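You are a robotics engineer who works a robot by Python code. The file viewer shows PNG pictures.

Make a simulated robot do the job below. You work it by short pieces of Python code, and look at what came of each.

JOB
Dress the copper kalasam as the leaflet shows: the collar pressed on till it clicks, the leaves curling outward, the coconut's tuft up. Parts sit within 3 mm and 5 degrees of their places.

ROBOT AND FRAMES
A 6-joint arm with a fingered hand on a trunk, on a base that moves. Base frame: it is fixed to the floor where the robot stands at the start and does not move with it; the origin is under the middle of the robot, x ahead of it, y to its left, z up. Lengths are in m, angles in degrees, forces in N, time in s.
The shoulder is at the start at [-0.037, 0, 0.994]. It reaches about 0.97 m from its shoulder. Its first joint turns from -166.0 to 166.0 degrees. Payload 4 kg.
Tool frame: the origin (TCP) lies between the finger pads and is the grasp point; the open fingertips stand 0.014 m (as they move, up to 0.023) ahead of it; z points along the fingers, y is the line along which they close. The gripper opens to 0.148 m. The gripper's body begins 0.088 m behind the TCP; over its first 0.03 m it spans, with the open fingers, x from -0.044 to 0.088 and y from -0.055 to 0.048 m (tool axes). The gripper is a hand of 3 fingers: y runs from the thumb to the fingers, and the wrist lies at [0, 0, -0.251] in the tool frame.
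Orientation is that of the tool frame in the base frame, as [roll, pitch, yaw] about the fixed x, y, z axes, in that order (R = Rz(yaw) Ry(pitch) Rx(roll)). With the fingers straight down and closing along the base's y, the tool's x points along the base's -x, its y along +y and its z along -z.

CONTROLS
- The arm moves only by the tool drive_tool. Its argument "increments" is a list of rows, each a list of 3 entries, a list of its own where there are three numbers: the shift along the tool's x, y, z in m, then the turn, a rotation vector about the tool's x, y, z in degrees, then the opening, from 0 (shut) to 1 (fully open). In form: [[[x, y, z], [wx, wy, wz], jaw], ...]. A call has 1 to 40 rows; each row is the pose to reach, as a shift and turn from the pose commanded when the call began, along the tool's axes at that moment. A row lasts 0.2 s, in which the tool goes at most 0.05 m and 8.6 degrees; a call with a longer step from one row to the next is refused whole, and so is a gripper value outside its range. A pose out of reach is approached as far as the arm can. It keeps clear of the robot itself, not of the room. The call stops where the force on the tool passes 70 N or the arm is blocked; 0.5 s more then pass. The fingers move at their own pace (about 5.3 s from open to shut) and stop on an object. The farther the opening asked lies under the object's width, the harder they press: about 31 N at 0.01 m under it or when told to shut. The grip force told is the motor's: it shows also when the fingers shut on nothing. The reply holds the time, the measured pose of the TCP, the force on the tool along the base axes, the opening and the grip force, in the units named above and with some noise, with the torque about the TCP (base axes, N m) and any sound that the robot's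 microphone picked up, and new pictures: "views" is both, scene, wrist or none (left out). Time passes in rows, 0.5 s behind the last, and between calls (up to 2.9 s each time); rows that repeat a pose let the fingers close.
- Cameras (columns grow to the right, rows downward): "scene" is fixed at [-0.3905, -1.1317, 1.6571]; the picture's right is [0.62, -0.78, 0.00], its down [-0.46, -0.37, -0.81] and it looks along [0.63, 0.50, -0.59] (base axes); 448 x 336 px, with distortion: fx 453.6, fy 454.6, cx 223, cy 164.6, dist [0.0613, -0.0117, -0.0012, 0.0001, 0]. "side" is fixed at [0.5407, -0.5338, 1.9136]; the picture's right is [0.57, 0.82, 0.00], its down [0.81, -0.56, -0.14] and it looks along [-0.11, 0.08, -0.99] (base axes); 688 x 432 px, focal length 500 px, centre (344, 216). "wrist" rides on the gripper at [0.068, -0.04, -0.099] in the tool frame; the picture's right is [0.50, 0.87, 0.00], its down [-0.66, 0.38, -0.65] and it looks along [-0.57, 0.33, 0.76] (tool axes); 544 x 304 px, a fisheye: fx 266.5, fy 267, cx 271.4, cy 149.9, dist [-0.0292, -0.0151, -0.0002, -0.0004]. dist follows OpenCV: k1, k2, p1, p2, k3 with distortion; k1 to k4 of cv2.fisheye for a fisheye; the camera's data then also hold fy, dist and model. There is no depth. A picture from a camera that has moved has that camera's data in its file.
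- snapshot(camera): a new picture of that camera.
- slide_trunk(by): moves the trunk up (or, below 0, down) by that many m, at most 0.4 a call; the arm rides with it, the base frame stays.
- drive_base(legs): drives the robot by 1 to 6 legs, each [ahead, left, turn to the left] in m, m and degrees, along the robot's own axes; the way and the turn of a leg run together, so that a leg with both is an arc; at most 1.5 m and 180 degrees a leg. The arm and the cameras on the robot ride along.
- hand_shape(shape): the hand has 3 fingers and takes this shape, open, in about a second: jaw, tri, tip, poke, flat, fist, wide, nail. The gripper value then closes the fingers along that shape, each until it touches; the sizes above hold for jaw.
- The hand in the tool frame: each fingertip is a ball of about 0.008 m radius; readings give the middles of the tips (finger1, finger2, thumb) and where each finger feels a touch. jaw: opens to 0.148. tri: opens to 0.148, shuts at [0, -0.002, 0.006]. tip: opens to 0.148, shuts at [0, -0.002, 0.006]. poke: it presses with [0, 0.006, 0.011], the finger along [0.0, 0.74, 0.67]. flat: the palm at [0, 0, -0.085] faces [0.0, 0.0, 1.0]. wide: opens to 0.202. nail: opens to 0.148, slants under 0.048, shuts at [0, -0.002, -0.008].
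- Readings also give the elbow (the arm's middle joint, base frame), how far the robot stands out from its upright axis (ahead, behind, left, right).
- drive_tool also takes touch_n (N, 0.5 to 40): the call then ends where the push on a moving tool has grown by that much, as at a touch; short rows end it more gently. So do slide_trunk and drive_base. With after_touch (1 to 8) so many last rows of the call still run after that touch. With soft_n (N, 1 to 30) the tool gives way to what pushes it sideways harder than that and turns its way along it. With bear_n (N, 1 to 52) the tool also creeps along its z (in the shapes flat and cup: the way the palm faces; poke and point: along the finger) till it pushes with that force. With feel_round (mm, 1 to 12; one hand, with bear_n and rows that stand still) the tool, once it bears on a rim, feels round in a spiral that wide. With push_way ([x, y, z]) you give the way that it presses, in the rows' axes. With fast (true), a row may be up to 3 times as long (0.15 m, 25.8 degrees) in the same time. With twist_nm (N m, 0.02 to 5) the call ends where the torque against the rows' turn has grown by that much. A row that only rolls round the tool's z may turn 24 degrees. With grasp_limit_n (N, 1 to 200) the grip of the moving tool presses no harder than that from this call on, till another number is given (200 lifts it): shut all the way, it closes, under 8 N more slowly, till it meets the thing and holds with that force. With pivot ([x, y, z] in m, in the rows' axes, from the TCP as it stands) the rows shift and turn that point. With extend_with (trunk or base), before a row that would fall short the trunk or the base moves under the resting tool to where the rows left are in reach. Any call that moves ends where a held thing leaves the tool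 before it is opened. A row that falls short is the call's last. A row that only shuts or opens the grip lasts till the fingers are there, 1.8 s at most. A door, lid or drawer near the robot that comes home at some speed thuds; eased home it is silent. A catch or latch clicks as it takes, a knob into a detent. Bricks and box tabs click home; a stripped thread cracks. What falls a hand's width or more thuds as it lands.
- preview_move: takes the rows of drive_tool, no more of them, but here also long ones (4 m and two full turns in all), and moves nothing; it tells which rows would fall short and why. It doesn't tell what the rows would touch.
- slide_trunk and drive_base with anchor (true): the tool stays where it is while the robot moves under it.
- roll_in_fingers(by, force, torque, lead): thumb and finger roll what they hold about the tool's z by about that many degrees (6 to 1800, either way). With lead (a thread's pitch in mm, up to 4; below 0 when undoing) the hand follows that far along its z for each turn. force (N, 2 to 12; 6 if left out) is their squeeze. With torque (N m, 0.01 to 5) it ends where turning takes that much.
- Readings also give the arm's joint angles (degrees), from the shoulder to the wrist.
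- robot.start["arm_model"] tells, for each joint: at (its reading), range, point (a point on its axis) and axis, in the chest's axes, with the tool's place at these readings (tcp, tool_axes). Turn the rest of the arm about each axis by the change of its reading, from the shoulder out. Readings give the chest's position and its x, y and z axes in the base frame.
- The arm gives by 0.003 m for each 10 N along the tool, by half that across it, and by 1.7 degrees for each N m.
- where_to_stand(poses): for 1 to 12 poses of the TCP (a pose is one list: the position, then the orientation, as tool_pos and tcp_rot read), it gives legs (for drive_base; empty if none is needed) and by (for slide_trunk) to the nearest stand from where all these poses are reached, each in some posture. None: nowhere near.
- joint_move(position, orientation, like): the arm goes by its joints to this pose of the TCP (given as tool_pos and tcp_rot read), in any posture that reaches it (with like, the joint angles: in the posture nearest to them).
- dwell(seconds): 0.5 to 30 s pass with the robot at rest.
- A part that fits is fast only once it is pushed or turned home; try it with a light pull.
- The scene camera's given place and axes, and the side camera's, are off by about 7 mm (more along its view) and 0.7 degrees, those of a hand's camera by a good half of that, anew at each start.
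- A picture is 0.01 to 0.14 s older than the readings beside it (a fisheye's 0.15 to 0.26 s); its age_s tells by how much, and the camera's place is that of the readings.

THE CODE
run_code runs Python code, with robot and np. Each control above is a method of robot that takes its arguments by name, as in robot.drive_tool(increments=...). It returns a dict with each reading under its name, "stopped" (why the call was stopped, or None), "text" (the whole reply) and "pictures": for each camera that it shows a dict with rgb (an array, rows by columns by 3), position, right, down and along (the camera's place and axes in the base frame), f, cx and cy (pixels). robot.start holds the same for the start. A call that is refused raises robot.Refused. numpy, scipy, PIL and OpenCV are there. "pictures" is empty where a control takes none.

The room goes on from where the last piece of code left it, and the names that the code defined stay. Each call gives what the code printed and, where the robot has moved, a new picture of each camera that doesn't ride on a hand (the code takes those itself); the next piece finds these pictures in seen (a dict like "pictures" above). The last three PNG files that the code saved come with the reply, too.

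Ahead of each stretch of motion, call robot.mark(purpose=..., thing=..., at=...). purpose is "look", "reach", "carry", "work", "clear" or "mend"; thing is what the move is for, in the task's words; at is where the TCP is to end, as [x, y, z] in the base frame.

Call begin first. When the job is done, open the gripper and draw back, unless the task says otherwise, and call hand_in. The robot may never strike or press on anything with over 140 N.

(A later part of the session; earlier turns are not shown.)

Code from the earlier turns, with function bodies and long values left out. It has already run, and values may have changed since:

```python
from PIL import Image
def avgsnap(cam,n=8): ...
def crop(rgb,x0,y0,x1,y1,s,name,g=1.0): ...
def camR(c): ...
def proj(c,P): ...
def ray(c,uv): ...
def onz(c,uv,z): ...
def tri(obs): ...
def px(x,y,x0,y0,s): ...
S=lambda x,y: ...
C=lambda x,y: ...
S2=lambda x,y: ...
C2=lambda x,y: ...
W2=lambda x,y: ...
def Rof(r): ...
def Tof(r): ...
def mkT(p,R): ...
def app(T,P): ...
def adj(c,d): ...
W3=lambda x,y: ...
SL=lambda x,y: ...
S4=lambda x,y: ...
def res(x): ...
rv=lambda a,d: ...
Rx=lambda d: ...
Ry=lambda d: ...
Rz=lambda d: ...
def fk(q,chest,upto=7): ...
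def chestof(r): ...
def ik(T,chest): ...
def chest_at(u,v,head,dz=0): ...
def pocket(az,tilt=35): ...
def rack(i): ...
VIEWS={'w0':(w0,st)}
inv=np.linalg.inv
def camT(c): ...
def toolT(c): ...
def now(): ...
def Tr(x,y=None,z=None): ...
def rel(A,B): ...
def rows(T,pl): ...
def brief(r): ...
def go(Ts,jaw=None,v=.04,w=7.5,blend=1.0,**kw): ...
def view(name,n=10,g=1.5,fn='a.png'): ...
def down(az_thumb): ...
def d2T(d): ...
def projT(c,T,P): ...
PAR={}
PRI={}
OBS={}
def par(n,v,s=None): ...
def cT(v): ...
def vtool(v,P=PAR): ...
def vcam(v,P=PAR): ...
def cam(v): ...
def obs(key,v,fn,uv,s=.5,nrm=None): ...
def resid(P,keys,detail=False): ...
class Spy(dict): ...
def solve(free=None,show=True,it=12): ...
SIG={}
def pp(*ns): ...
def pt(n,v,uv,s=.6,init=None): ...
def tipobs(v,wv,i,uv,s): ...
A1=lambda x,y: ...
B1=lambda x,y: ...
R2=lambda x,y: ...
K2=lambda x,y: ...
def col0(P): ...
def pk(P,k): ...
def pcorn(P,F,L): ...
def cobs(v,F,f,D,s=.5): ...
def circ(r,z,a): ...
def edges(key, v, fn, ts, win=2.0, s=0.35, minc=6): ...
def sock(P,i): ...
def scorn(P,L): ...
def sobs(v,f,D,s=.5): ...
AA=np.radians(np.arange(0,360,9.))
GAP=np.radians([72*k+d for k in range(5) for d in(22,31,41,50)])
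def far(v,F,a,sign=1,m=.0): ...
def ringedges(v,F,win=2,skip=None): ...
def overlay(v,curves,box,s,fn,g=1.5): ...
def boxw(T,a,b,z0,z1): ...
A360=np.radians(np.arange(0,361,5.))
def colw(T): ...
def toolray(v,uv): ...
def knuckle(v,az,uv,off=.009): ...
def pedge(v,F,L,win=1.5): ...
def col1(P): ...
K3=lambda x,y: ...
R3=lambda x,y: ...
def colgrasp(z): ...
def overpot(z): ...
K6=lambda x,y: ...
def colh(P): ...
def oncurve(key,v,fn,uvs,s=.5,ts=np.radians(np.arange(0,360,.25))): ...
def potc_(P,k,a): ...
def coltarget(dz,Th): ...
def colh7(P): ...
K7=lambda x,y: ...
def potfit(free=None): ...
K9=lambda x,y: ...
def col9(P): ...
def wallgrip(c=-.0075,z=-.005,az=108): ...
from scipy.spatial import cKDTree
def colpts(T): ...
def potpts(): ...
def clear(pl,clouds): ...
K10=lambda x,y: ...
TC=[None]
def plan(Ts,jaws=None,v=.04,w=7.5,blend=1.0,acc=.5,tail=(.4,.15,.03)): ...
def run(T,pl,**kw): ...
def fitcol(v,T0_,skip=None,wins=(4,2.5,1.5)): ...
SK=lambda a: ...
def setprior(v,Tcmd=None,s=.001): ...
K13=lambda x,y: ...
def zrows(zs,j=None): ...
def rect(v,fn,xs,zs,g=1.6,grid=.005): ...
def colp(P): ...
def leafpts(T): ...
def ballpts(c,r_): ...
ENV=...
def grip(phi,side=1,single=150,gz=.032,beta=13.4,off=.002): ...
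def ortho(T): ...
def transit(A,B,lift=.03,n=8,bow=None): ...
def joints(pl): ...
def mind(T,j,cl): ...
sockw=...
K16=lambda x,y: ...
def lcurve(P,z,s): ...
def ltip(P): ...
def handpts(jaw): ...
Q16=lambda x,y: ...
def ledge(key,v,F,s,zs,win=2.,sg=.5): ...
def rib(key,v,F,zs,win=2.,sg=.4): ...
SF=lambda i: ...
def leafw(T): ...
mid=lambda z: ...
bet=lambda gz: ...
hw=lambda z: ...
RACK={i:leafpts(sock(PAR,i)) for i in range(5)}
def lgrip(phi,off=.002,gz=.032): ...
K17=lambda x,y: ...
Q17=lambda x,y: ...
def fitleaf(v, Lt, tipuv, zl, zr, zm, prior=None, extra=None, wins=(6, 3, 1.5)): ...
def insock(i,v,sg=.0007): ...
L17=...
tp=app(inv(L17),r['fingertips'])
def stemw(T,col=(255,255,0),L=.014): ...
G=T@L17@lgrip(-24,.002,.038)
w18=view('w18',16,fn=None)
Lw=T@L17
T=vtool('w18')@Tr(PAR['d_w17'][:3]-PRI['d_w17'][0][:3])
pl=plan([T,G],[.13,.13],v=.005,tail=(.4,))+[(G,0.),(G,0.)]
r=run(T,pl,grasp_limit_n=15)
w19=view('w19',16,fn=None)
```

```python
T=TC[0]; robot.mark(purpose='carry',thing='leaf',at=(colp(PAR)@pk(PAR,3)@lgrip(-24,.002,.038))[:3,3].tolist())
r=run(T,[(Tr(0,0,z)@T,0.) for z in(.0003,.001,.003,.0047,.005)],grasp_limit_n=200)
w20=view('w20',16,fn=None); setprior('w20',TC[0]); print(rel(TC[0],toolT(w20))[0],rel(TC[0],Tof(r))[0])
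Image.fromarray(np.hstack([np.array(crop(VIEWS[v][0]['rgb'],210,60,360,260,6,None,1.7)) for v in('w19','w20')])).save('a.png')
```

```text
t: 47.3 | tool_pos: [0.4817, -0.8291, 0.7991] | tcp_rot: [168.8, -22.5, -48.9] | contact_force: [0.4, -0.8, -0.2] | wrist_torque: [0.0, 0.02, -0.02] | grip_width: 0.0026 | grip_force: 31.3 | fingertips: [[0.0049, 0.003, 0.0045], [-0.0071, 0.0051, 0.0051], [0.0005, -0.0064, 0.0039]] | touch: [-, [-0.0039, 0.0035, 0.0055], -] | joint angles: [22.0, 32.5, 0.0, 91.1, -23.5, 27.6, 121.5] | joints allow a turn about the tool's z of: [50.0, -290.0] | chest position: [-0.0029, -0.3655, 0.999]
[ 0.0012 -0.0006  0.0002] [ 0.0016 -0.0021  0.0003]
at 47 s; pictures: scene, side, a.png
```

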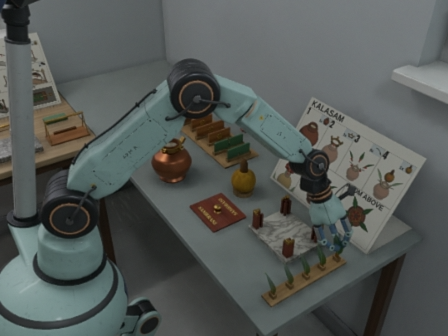

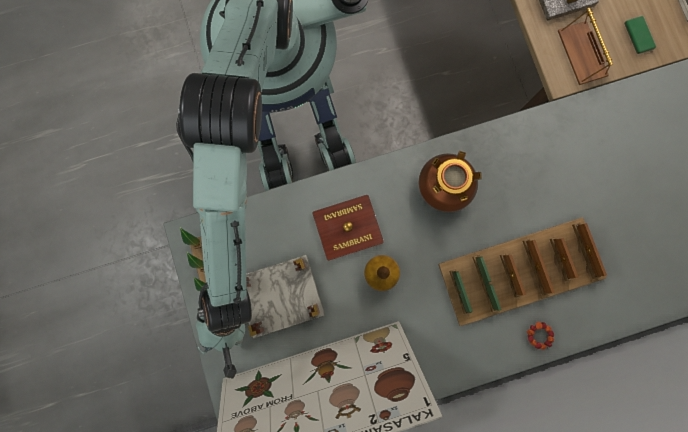

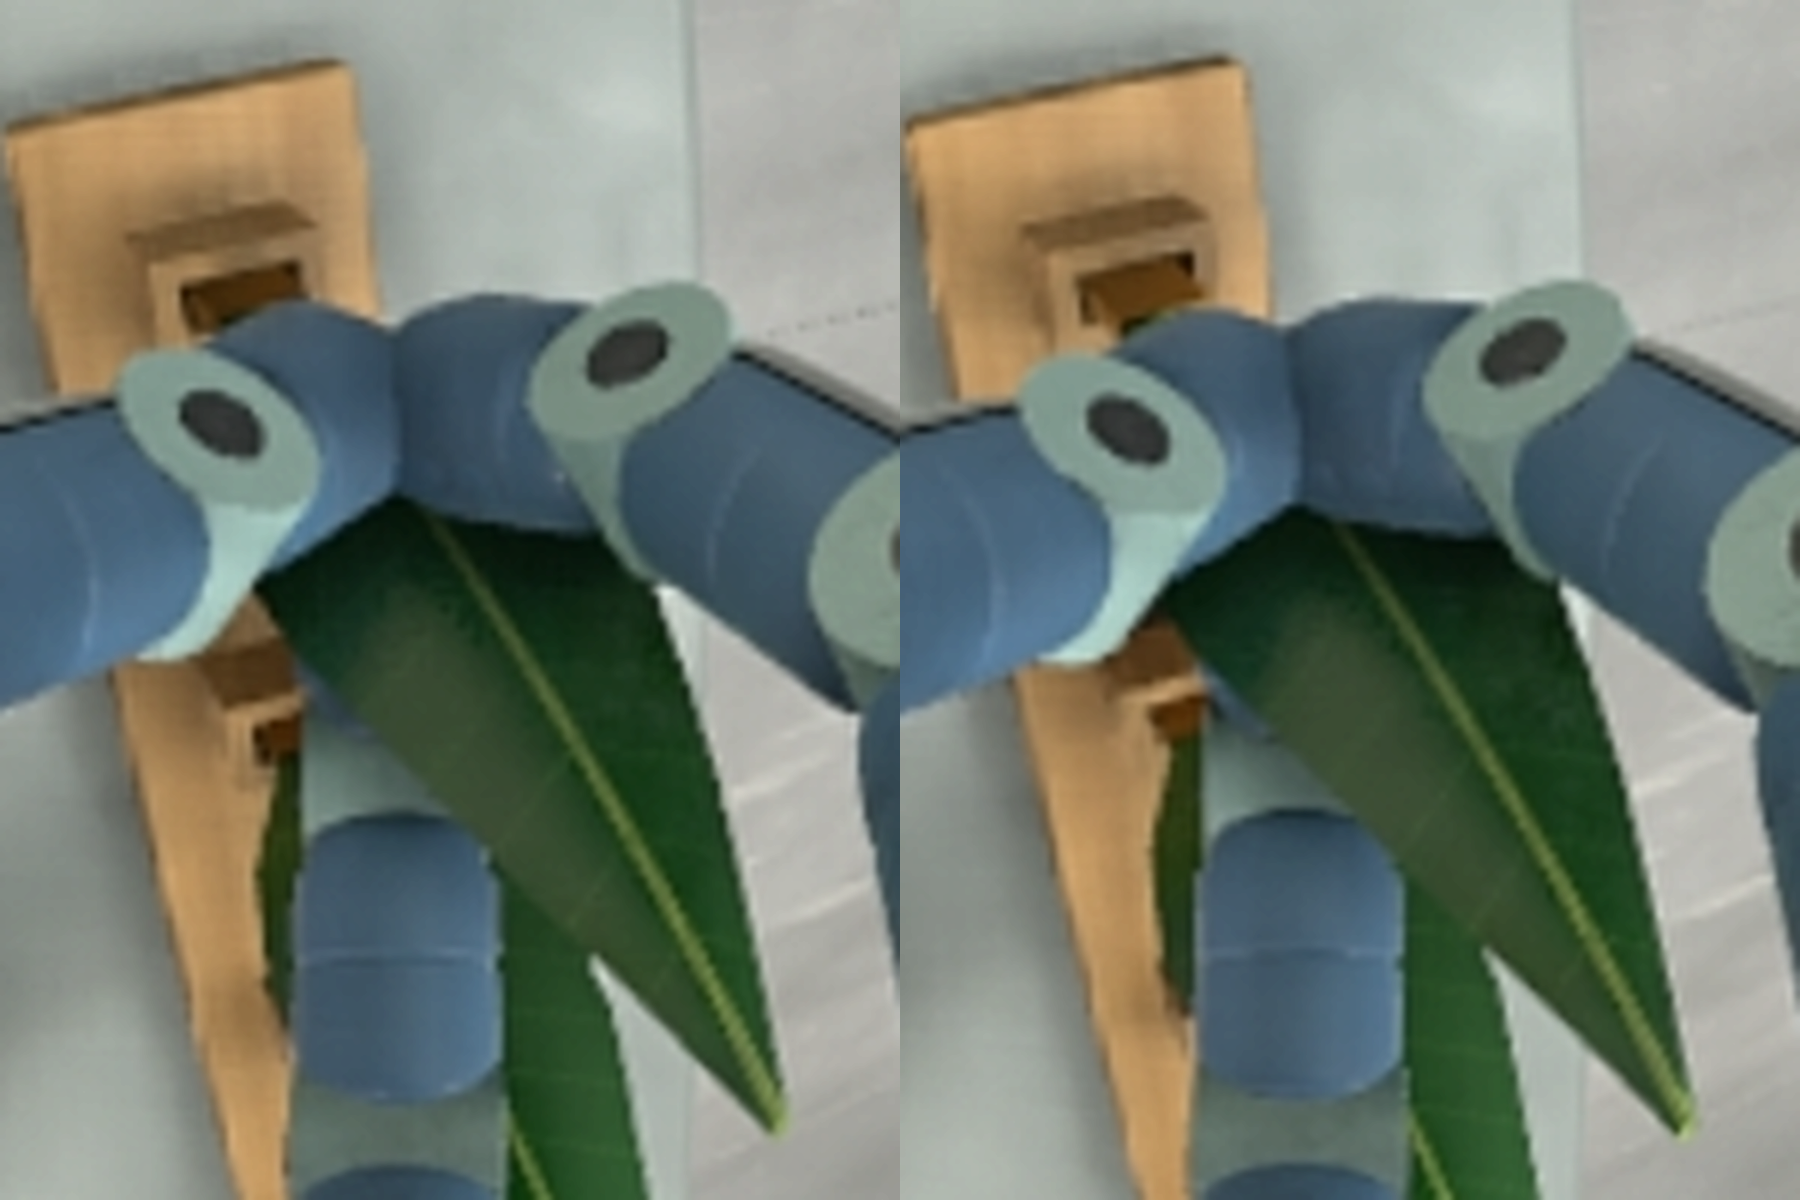

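```python
T=TC[0]; r=run(T,plan([T,Tr(0,0,.022)@T],v=.01))
w21=view('w21',16,fn=None); setprior('w21',TC[0]); print(rel(TC[0],toolT(w21))[0],rel(TC[0],Tof(r))[0])
Image.fromarray(np.hstack([np.array(crop(VIEWS[v][0]['rgb'],210,60,360,260,6,None,1.7)) for v in('w20','w21')])).save('a.png')
crop(w21['rgb'],220,80,280,125,20,'b.png',2.)
sc21=avgsnap('scene',16); VIEWS['c21']=(sc21,None); crop(sc21['rgb'],305,205,365,270,14,'c.png',1.8)
```

```text
t: 48.8 | tool_pos: [0.4794, -0.8301, 0.8212] | tcp_rot: [168.8, -22.4, -48.9] | contact_force: [-0.4, -0.3, -0.9] | wrist_torque: [0.0, -0.02, -0.05] | grip_width: 0.0026 | grip_force: 31.5 | fingertips: [[0.0049, 0.003, 0.0045], [-0.0071, 0.0051, 0.0051], [0.0005, -0.0064, 0.0039]] | touch: [-, [-0.0037, 0.0025, 0.0043], -] | joint angles: [22.3, 30.4, 0.0, 90.8, -21.6, 29.7, 119.1] | joints allow a turn about the tool's z of: [50.0, -290.0] | chest position: [-0.0029, -0.3655, 0.999]
[0.0025 0.0006 0.0004] [0.0009 0.0003 0.0004]
at 49 s; pictures: scene, side, a.png, b.png, c.png
```

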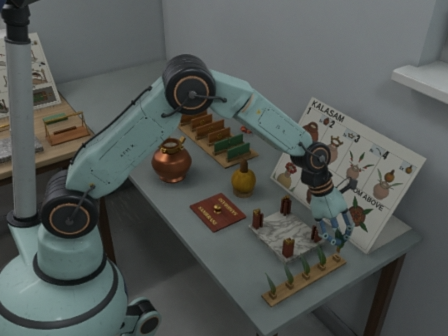

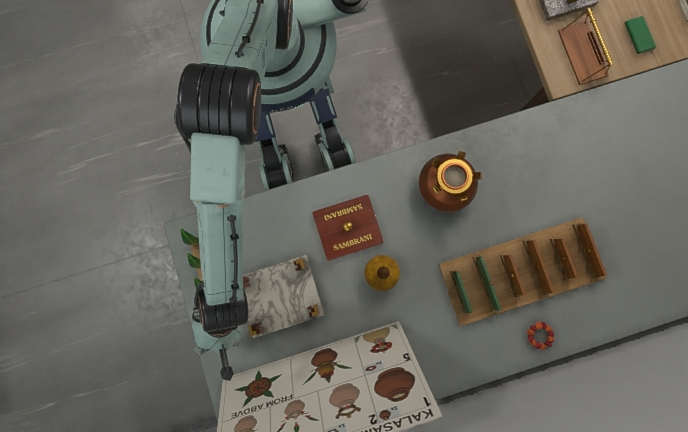

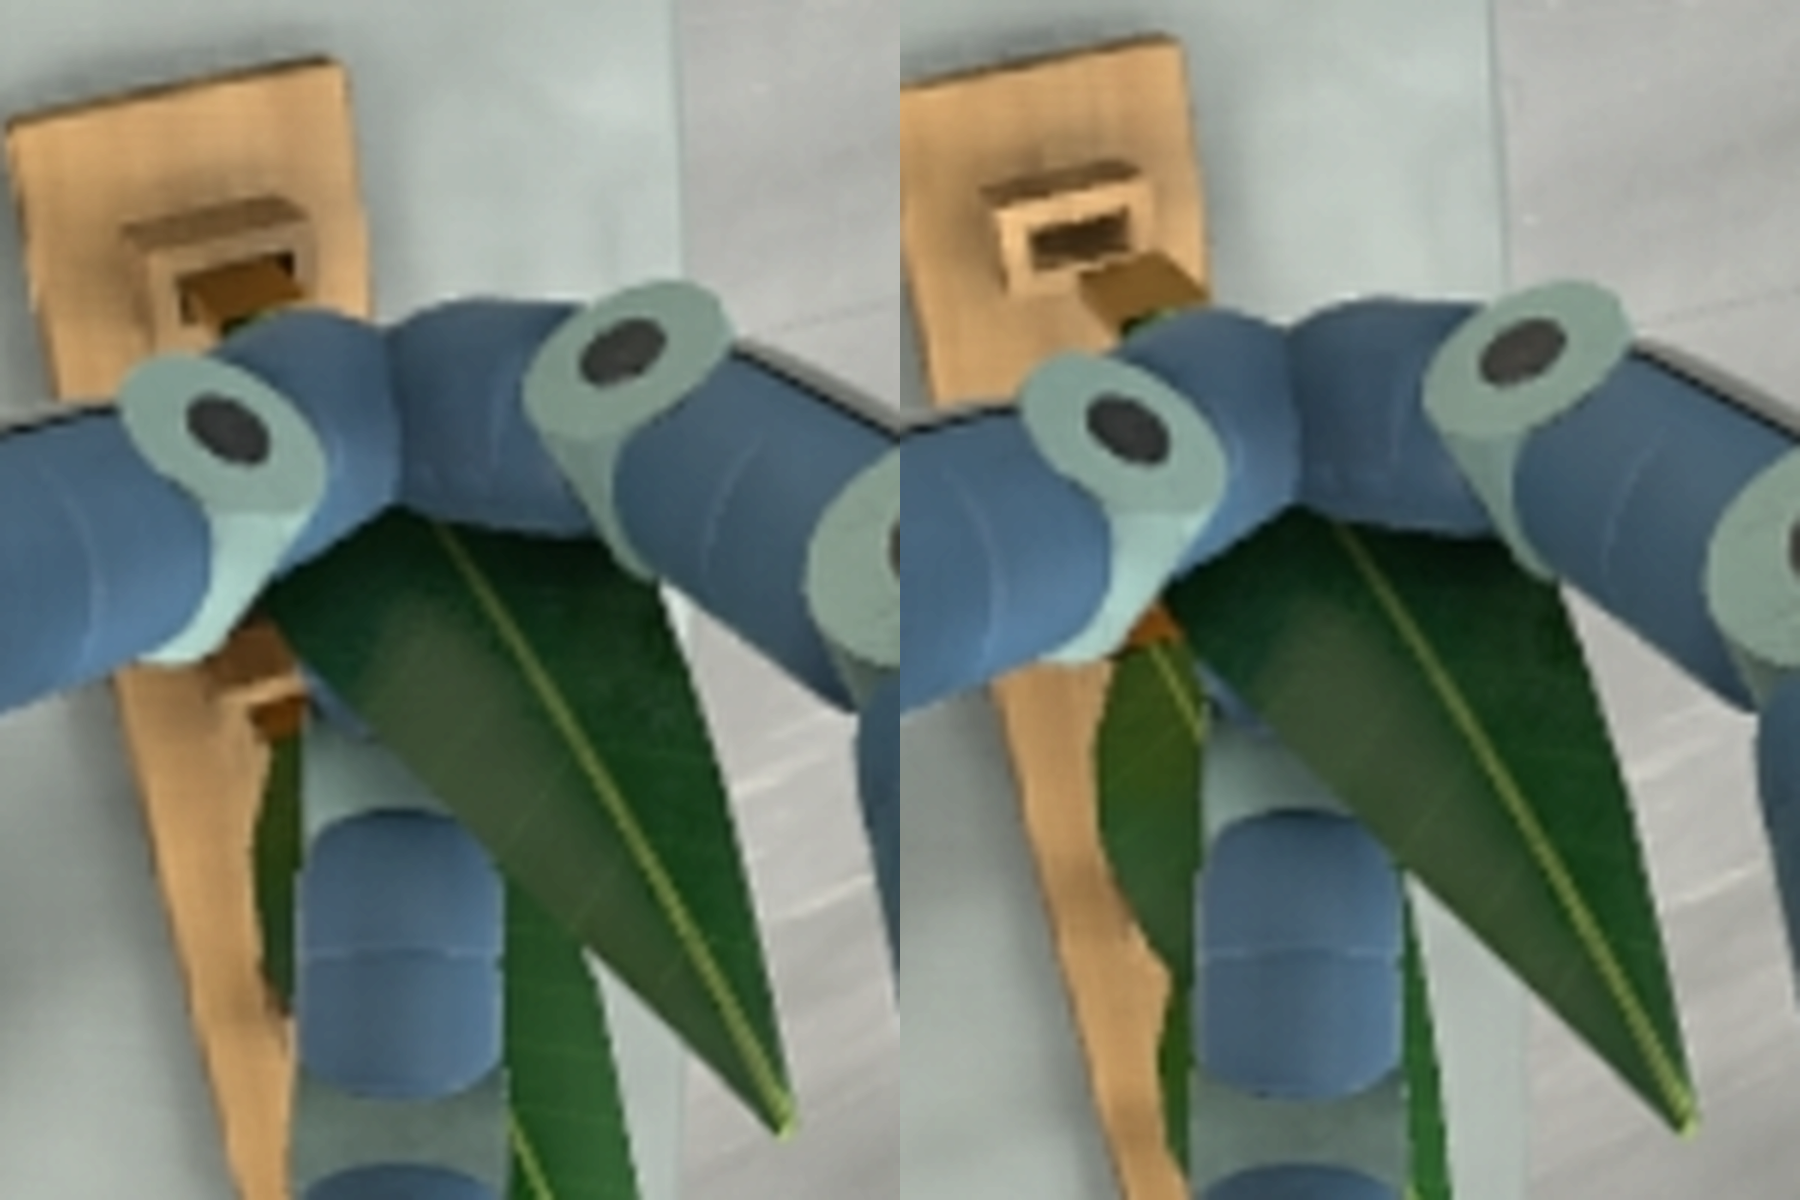

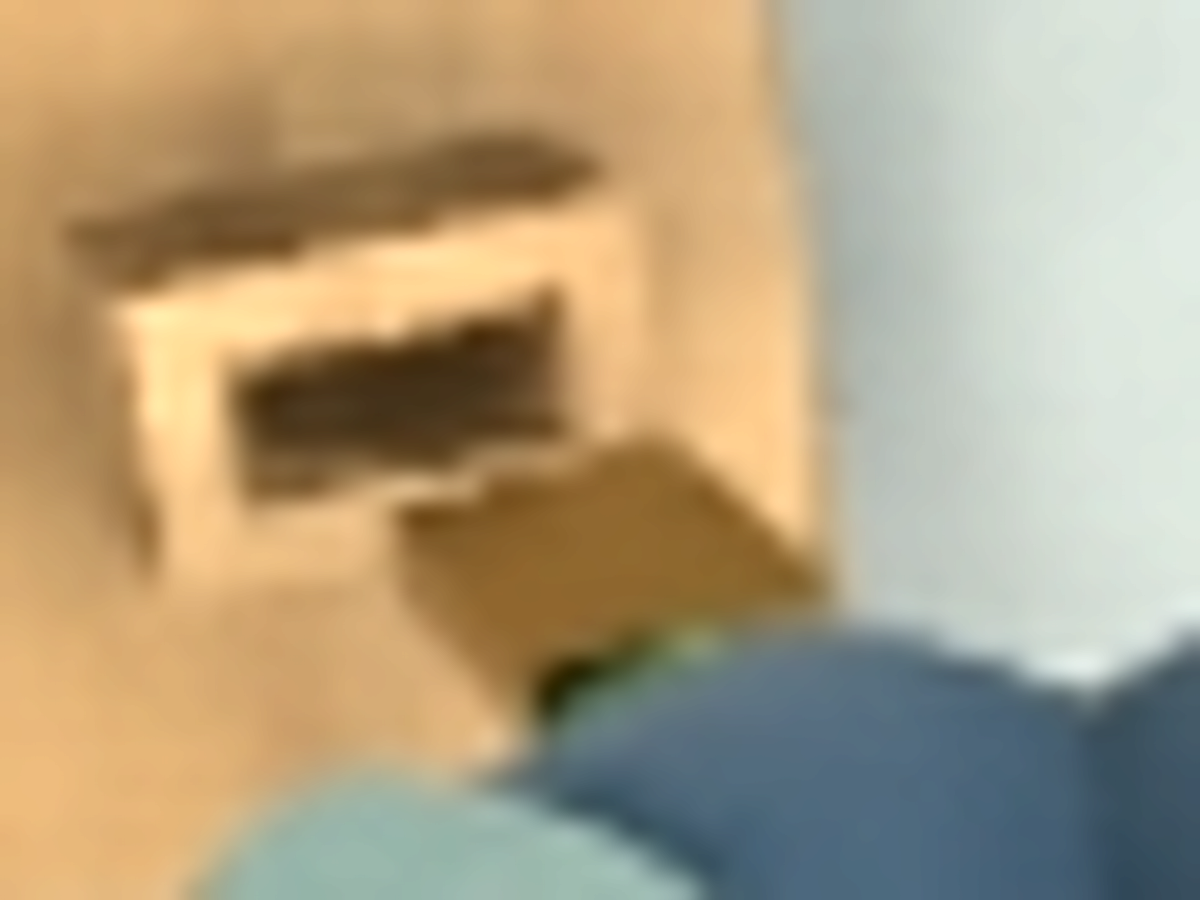

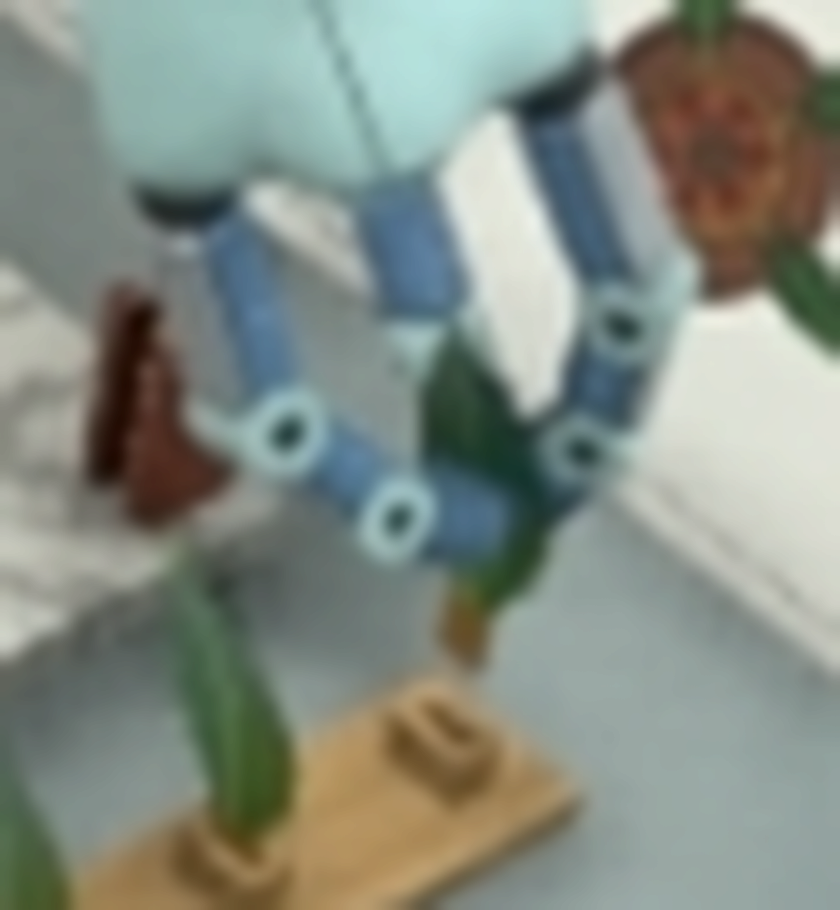

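```python
Q21=lambda x,y:px(x,y,220,80,20); K21=lambda x,y:px(x,y,210,60,6)
sobs('w21',Q21,{(4,-1,-1,1):(62,228),(4,-1,1,1):(520,125),(4,-1,-1,0):(118,305),(4,-1,1,0):(622,180),(4,1,-1,0):(163,610)})
sobs('w19',Q17,{(4,-1,-1,1):(188,472),(4,-1,1,1):(506,400),(4,-1,-1,0):(235,530),(4,-1,1,0):(578,452)})
pt('rkA','w19',px(148,170,190,60,7),.7); pt('rkB','w19',Q17(645,130),.7); pt('rkB','w21',K21(1181-900,42),.7)
par('stem',[.0015,.005,.0123,0.,0.02],[.0003,.0005,.0004,.0007,.02])
def stemT(P): s=P['stem']; return d2T([s[3],0,0,0,s[4],0])
def stemc(P,L): s=P['stem']; return app(stemT(P),[[sx*s[0],sy*s[1],-s[2]] for sx,sy in L])
def stemline(P,t,sx,sy): s=P['stem']; return app(stemT(P),np.stack([sx*s[0]+0*t,sy*s[1]+0*t,t],1))
solve(['d_w19','d_w21']); pp('d_w19','d_w21'); print(rel(vtool('w19'),vtool('w21')),vtool('w21')[:3,3]-vtool('w19')[:3,3])
def tipdist(P,H,tips):
    tp=app(inv(H(P)),tips); p=P['lp']; z=tp[:,2]; return (tp[:,0]-p[0]-p[1]*z-p[2]*z*z)/np.hypot(1,p[1]+2*p[2]*z)
def held(v,corners,lines={}):
    def ex(F,H):
        L=list(corners)
        if L: obs('stc',v,lambda P:app(F(P),stemc(P,L)),[corners[k] for k in L],.4)
        for (sx,sy),uv in lines.items(): oncurve(('stl',sx,sy),v,(lambda P,t,sx=sx,sy=sy:app(F(P),stemline(P,t,sx,sy))),uv,.5,np.linspace(-.02,.01,200))
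        tips=np.array(VIEWS[v][1]['fingertips'])
        OBS[('pin',v)]=(None,lambda P:tipdist(P,H,tips)@[.25,.5,.25],None,.0005,None)
    return ex
def ex21(F,H):
    held('w21',{(-1,-1):Q21(395,512),(-1,1):Q21(657,434),(1,-1):Q21(405,595)},{(-1,1):[Q21(820,578)],(1,-1):[Q21(500,720)]})(F,H)
    OBS[('ins','w21')]=(None,lambda P:app(inv(sock(P,4))@vtool('w19',P)@H(P),[0,0,-.008])-[0,0,-.008],None,.0008,None)
for k in [k for k in OBS if k[1]=='w17']: OBS.pop(k)
L21=fitleaf('w21',inv(lgrip(-24,.002,.038)),K21(1689-900,1126),np.linspace(.047,.088,14),np.linspace(.06,.088,10),np.linspace(.047,.085,12),extra=ex21)
solve(); pp('stem','lp','lw','rack','dW')
Gp=Tr(mid(.035),0,.035); L21=inv(lgrip(-24,.002,.038))@Gp@d2T(PAR['l_w21'])@inv(Gp)
print(rel(sock(PAR,4),vtool('w19')@L21),tipdist(PAR,lambda P:L21,np.array(r['fingertips'])),app(inv(L21),r['fingertips']))
def stemw(T,col=(255,255,0)): s=PAR['stem']; return [(c,col) for c in boxw(T@stemT(PAR),s[0],s[1],.003,-s[2])]
Lw=vtool('w21')@L21
overlay('w21',leafw(Lw)+stemw(Lw)+sockw(4),(210,70,360,260),7,'a.png'); overlay('c21',leafw(Lw)+stemw(Lw)+sockw(4),(320,220,355,270),20,'b.png')
```

```text
rms 0.75 bad {}
d_w19 [-0.0013 -0.0007 -0.0004 -0.0002 -0.0002  0.0005] +- [0.0005 0.0002 0.0008 0.002  0.002  0.002 ]
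d_w21 [-0.0017 -0.0015  0.0002  0.0003 -0.0001  0.0001] +- [0.0005 0.0002 0.0008 0.002  0.002  0.002 ]
(array([ 0.0108,  0.0048, -0.0248]), array([-0.0702,  0.0807, -0.0392])) [ 0.0003 -0.0002  0.0275]
rms 0.9 bad {}
(np.int64(14), np.int64(10), np.int64(10)) [ 0.0019 -0.      0.0028] [1.1156 0.5244 3.6507] +- [0.0004 0.0002 0.0003] [0.273  0.421  0.5966]
rms 0.73 bad {('p6n', 'w0'): 2.5, ('p5n', 'w0'): 3.9, ('p4n', 'c0'): 2.9, ('wt', 'w0'): 1.8, ('tip2', 'w1'): 1.9, (('pe', 4, 1, 1), 'w2'): 2.0}
stem [0.0015 0.0048 0.0122 0.0005 0.0308] +- [0.0001 0.0001 0.0004 0.0005 0.0157]
lp [0.0005 0.0228 3.2832 0.063  0.0942] +- [0.0003 0.0123 0.1171 0.0104 0.0004]
lw [0.0068 0.0094 0.0135 0.0161 0.015  0.0096 0.001 ] +- [0.0008 0.0003 0.0002 0.0001 0.0001 0.0001 0.0002]
rack [ 0.2735 -0.7647  0.7502  2.838   0.055 ] +- [0.0004 0.0005 0.0007 0.0021 0.0001]
dW [-0.002  -0.0004 -0.0039 -0.0003 -0.0003 -0.0001] +- [0.0003 0.0003 0.0004 0.0012 0.0013 0.0012]
(array([0.0003, 0.0009, 0.0011]), array([-1.8377, -0.5619,  3.5316])) [-0.0054  0.0057 -0.007 ] [[ 0.001   0.0045  0.04  ]
 [ 0.0113  0.0001  0.0351]
 [-0.0014 -0.0051  0.0369]]
at 49 s; pictures: a.png, b.png
```

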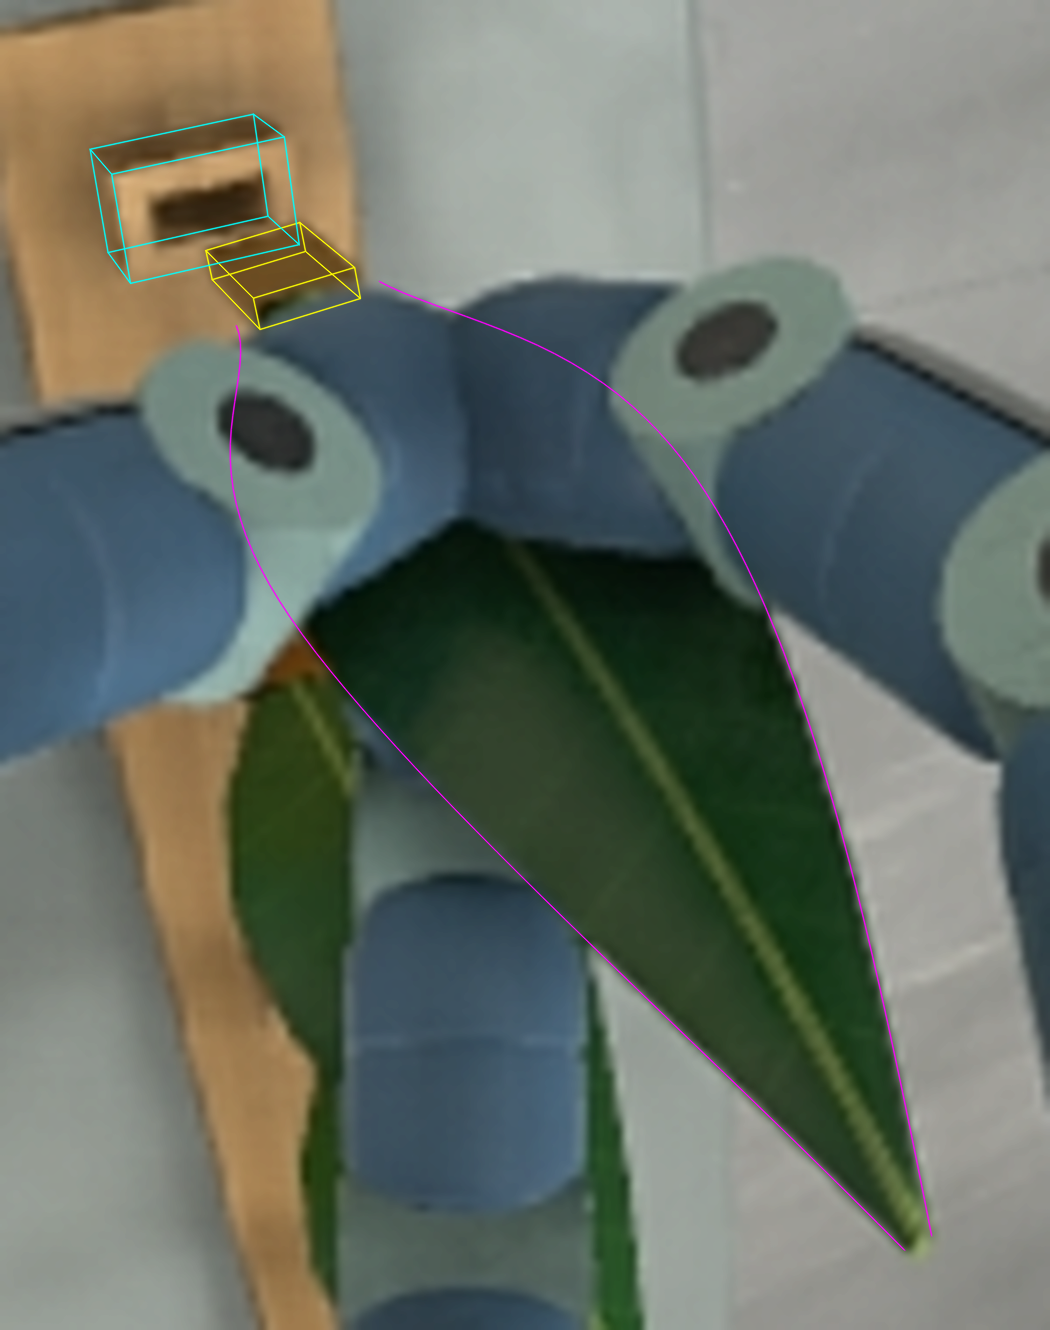

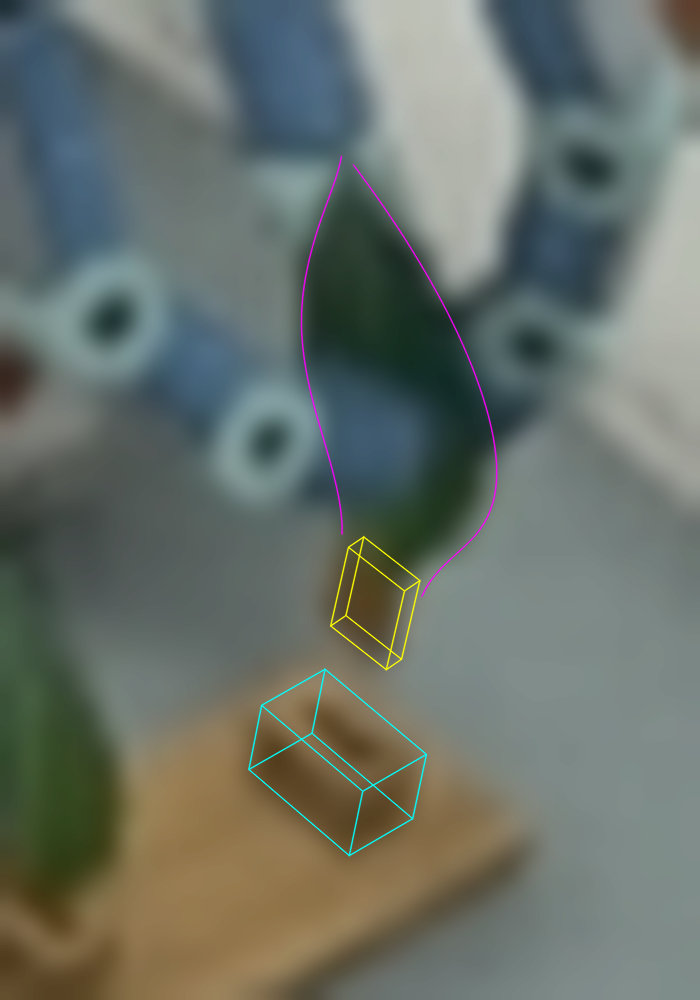

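```python
def Eof(L): return L@stemT(PAR)@Tr(0,0,-PAR['stem'][2])
def Pk(k): return colp(PAR)@pk(PAR,k)
def atpocket(k,L,s): return Pk(k)@Tr(0,0,s)@inv(Eof(L))
def leafclear(pl,L,clouds):
    for k,cl in clouds.items():
        t=cKDTree(cl); print('leaf-'+k,[int(round(t.query(leafpts(X@L))[0].min()*1000)) for X,j in pl])
T=vtool('w21'); Ts=[T]+transit(Tr(0,0,.06)@T,atpocket(3,L21,.05),.04)+[atpocket(3,L21,.007)]
pl=plan(Ts,v=.035,w=8); joints(pl)
cl={'posts':ENV['posts'],'pot':ENV['pot'],'coco':ENV['coco'],'others':np.concatenate([RACK[i] for i in range(4)])}
clear(pl,{**cl,'leaflet':ENV['leaflet']}); leafclear(pl,L21,cl)
pv=robot.preview_move(increments=rows(T,pl))['text']; print(pv)
```

```text
rows 22 min [ -2.   5.   0.  90. -21.  31. -33.] max [ 22.  29.   0. 127.  78.  61. 118.] step [ 3.  3.  0.  4.  8.  4. 11.] reach 0.565
posts [46, 68, 80, 83, 93, 107, 122, 130, 130, 132, 137, 143, 149, 159, 168, 178, 193, 210, 212, 209, 208, 208]
pot [440, 451, 459, 454, 439, 411, 384, 358, 334, 310, 288, 263, 234, 205, 176, 148, 120, 94, 65, 52, 47, 46]
coco [286, 295, 297, 279, 254, 231, 211, 195, 179, 159, 140, 125, 110, 103, 102, 105, 109, 114, 115, 117, 117, 118]
others [25, 42, 58, 71, 91, 115, 141, 167, 194, 217, 239, 260, 282, 304, 317, 321, 320, 318, 317, 317, 317, 317]
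leaflet [117, 131, 146, 160, 172, 183, 192, 201, 210, 219, 228, 236, 244, 252, 260, 269, 281, 288, 287, 285, 285, 285]
leaf-posts [52, 57, 51, 45, 54, 72, 96, 93, 91, 96, 107, 124, 146, 172, 199, 217, 232, 248, 255, 256, 257, 257]
leaf-pot [537, 538, 528, 499, 466, 434, 402, 370, 337, 305, 273, 241, 209, 177, 146, 114, 83, 54, 24, 11, 6, 5]
leaf-coco [336, 339, 330, 301, 272, 244, 218, 195, 167, 143, 121, 101, 89, 86, 94, 105, 120, 135, 135, 133, 133, 133]
leaf-others [57, 63, 66, 68, 86, 113, 144, 175, 204, 233, 259, 282, 306, 331, 357, 384, 411, 436, 452, 457, 459, 459]
every row is in reach
fingertips at the last pose, as now bent (base frame): [[0.497, -0.301, 0.912], [0.494, -0.307, 0.901], [0.489, -0.298, 0.91]]
at 49 s; pictures: scene, side
```

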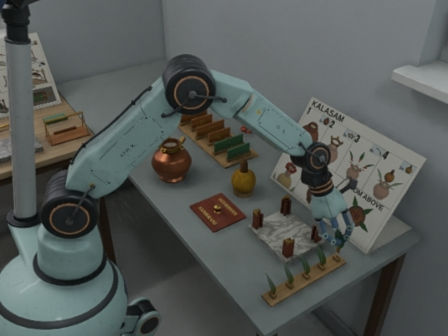

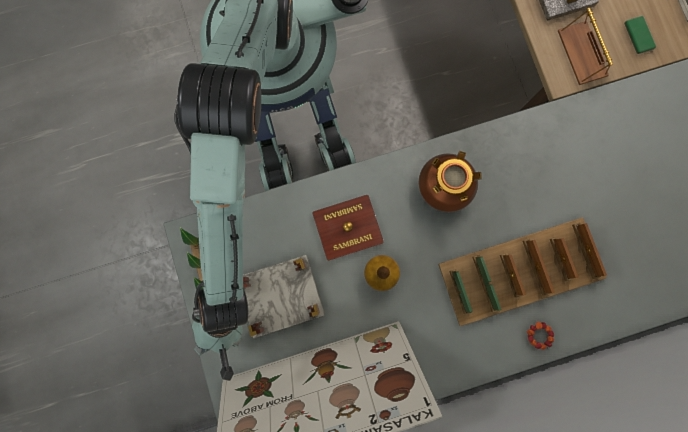

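```python
Ts[-1]=atpocket(3,L21,.009); pl=plan(Ts,v=.035,w=8,tail=(.45,.18,.05,.01))
r=run(T,pl)
w22=view('w22',16,fn=None); setprior('w22',None,.0012); print(rel(TC[0],toolT(w22))[0],rel(TC[0],Tof(r))[0])
Lw=vtool('w22')@L21
overlay('w22',leafw(Lw)+stemw(Lw)+colw(colp(PAR))+[(potc_(PAR,k,A360),(0,255,0)) for k in['ro','ri']],(160,0,360,260),5,'a.png'); crop(w22['rgb'],170,0,320,125,10,'b.png',1.7)
```

```text
t: 53.4 | tool_pos: [0.4919, -0.305, 0.9136] | tcp_rot: [-161.3, -50.5, 36.5] | contact_force: [-0.3, 0.8, -0.1] | wrist_torque: [0.01, 0.05, -0.02] | grip_width: 0.0026 | grip_force: 31.1 | fingertips: [[0.006, 0.0021, 0.0043], [-0.0071, 0.0051, 0.0051], [0.0005, -0.0064, 0.0039]] | touch: [-, [-0.0042, 0.0025, 0.0048], -] | joint angles: [-2.0, 8.3, 0.0, 127.2, 77.4, 52.2, -33.2] | joints allow a turn about the tool's z of: [200.0, -140.0] | chest position: [-0.0029, -0.3655, 0.999]
[ 0.001   0.0002 -0.0001] [ 0.0023  0.0005 -0.0003]
at 53 s; pictures: scene, side, a.png, b.png
```

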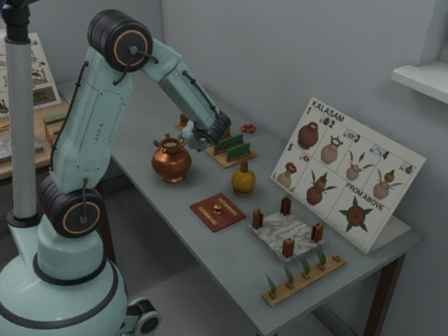

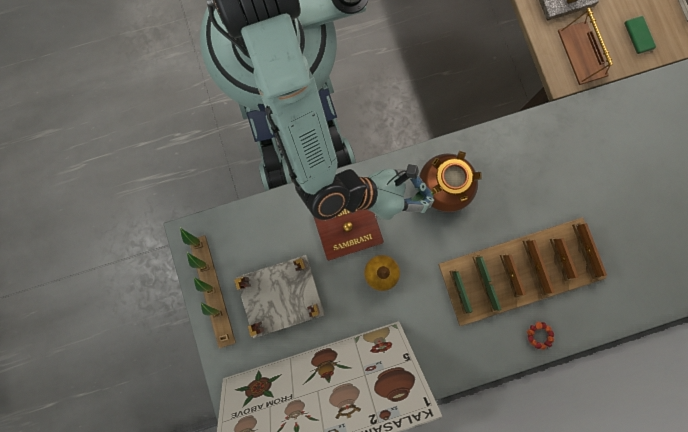

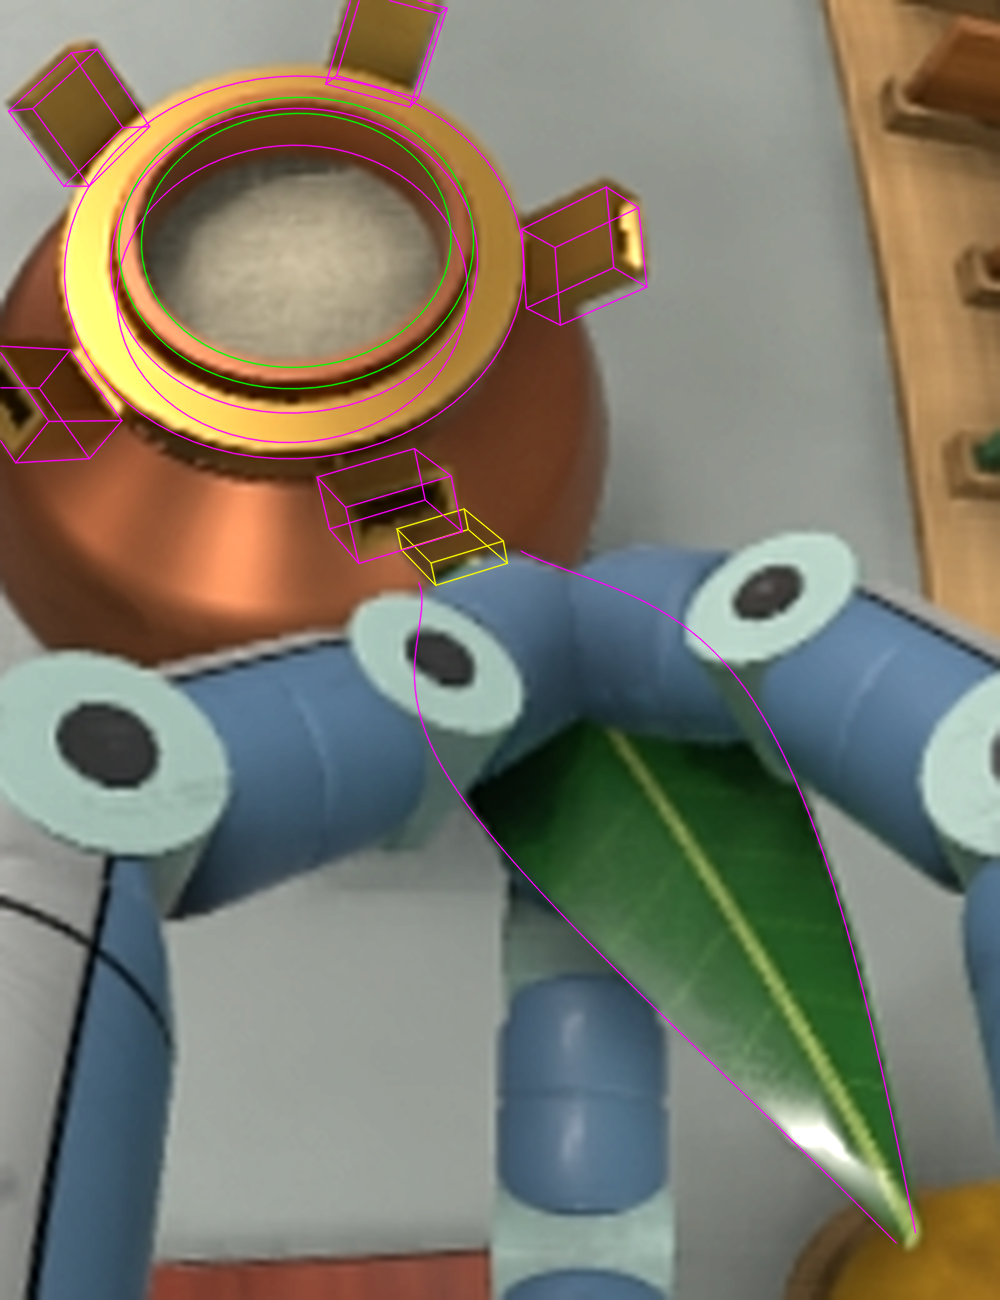

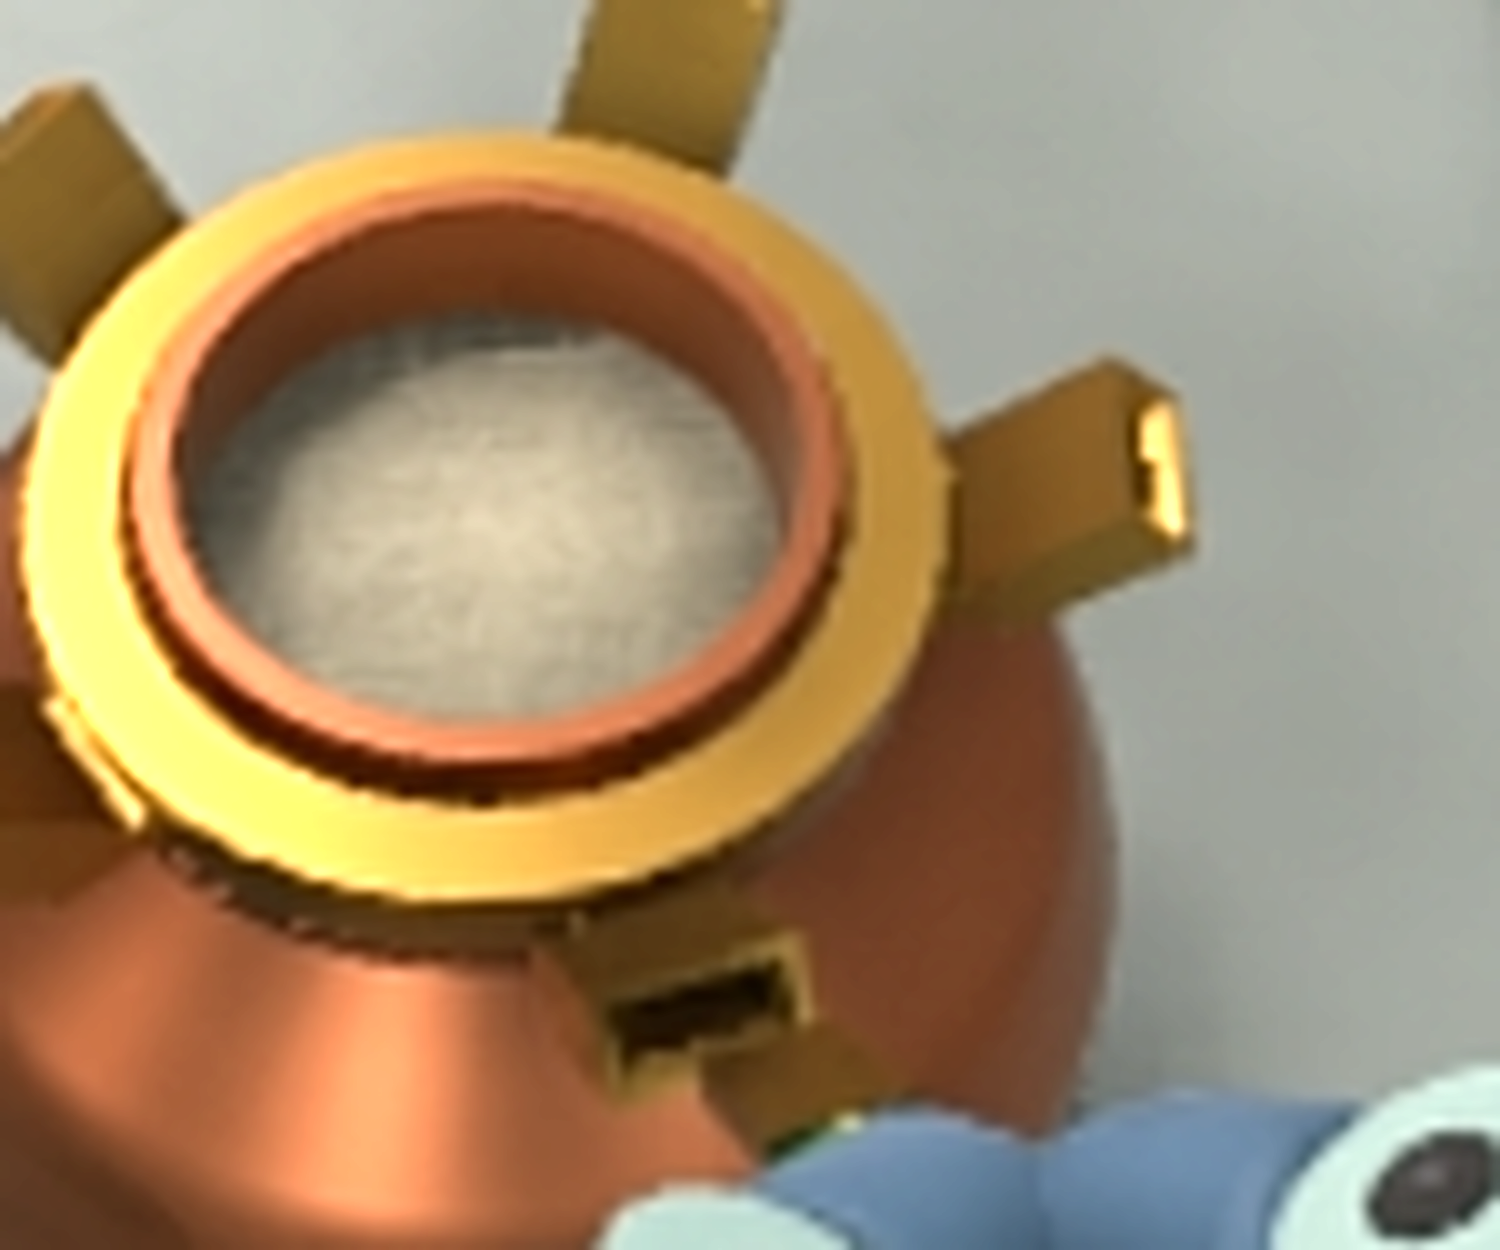

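```python
def occluded(v,Pw,extra=None):
    # points hidden by the fingers or by the given point clouds
    c=VIEWS[v][0]; T=vcam(v); uv=projT(c,T,Pw); d=np.linalg.norm(Pw-T[:3,3],axis=1)
    tips=np.array(VIEWS[v][1]['fingertips']); hp,rad=handpts(max(0,(np.hypot(tips[:,0],tips[:,1]).mean()-.008)/.074)); hp=app(vtool(v),hp[:-4]); rad=rad[:-4]
    if extra is not None: hp=np.r_[hp,extra]; rad=np.r_[rad,np.full(len(extra),.0025)]
    hu=projT(c,T,hp); hd=np.linalg.norm(hp-T[:3,3],axis=1)
    return ((np.linalg.norm(uv[:,None]-hu[None],axis=2)<rad/hd*267+2)&(hd[None]<d[:,None])).any(1)
def fitview(v,extra=None,wins=(4,2.5,1.5,1.2),free=None):
    F=colp; g=PAR['cg']
    def ed(key,fn,ts,win,s=.35):
        ts=np.array(ts); ts=ts[~occluded(v,fn(PAR,ts),extra)]
        if len(ts): edges(key,v,fn,ts,win,s)
        else: OBS.pop((key,v),None)
    for win in wins:
        ed('ro',(lambda P,a:app(F(P),circ(P['cg'][0],0,a))),GAP,win); ed('ri',(lambda P,a:app(F(P),circ(P['cg'][1],0,a))),far(v,F,AA,-1,.0),min(win,2))
        cl=app(inv(F(PAR)),vcam(v)[:3,3])
        for k in range(5):
            c_=app(inv(pk(PAR,k)),cl); vis=lambda ax,s:s*c_[ax]>(g[7],g[6],0)[ax]
            for sx in(1,-1):
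                for sy in(1,-1):
                    if vis(0,sx)!=vis(1,sy): ed(('pe',k,sx,sy),(lambda P,t,k=k,sx=sx,sy=sy:app(F(P)@pk(P,k),np.stack([sx*P['cg'][7]+0*t,sy*P['cg'][6]+0*t,-t],1))),np.linspace(.002,.011,4),win)
                if vis(0,sx)!=vis(2,1): ed(('pm',k,sx),(lambda P,t,k=k,sx=sx:app(F(P)@pk(P,k),np.stack([sx*P['cg'][7]+0*t,t,0*t],1))),np.linspace(-.005,.005,4),win)
        solve(['d_'+v],show=False)
    ks=[k for k in OBS if k[1]==v and k[0][0] in('pe','pm')]; e=resid(PAR,ks)
    for k in ks:
        if np.sqrt(np.mean(e[k]**2))>2: OBS.pop(k)
    solve(['d_'+v]+(free or [])); pp('d_'+v)
Q22=lambda x,y:px(x,y,170,0,10)
cobs('w22',colp,Q22,{(3,-1,-1):(594,994),(3,-1,1):(801,929),(3,1,-1):(617,1108),(4,-1,1):(1113,358),(4,1,-1):(1196,555),(4,1,1):(1180,397)},.4)
PRI['d_w22']=(PRI['d_w22'][0],np.array([.0012]*3+[.003]*3))
fitview('w22',leafpts(Lw),free=['colp']); pp('colp')
def report(v,k,L):
    p,a=rel(Pk(k),vtool(v)@Eof(L)); print('stem end in pocket frame (mm)',(p*1000).round(1),'turn',a.round(1))
report('w22',3,L21)
Lw=vtool('w22')@L21
overlay('w22',stemw(Lw)+colw(colp(PAR)),(150,0,320,125),9,'a.png'); crop(w22['rgb'],220,80,280,125,20,'b.png',2.2)
```

```text
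rms 0.53 bad {}
d_w22 [-0.0002  0.0007  0.0001 -0.0001 -0.0017  0.001 ] +- [0.0008 0.0008 0.0008 0.0025 0.0024 0.0023]
colp [ 0.491  -0.213   0.856   0.9599] +- [0.0008 0.0008 0.0008 0.0027]
stem end in pocket frame (mm) [0.5 1.3 9.3] turn [ 0.2  0.  -0.2]
at 53 s; pictures: a.png, b.png
```

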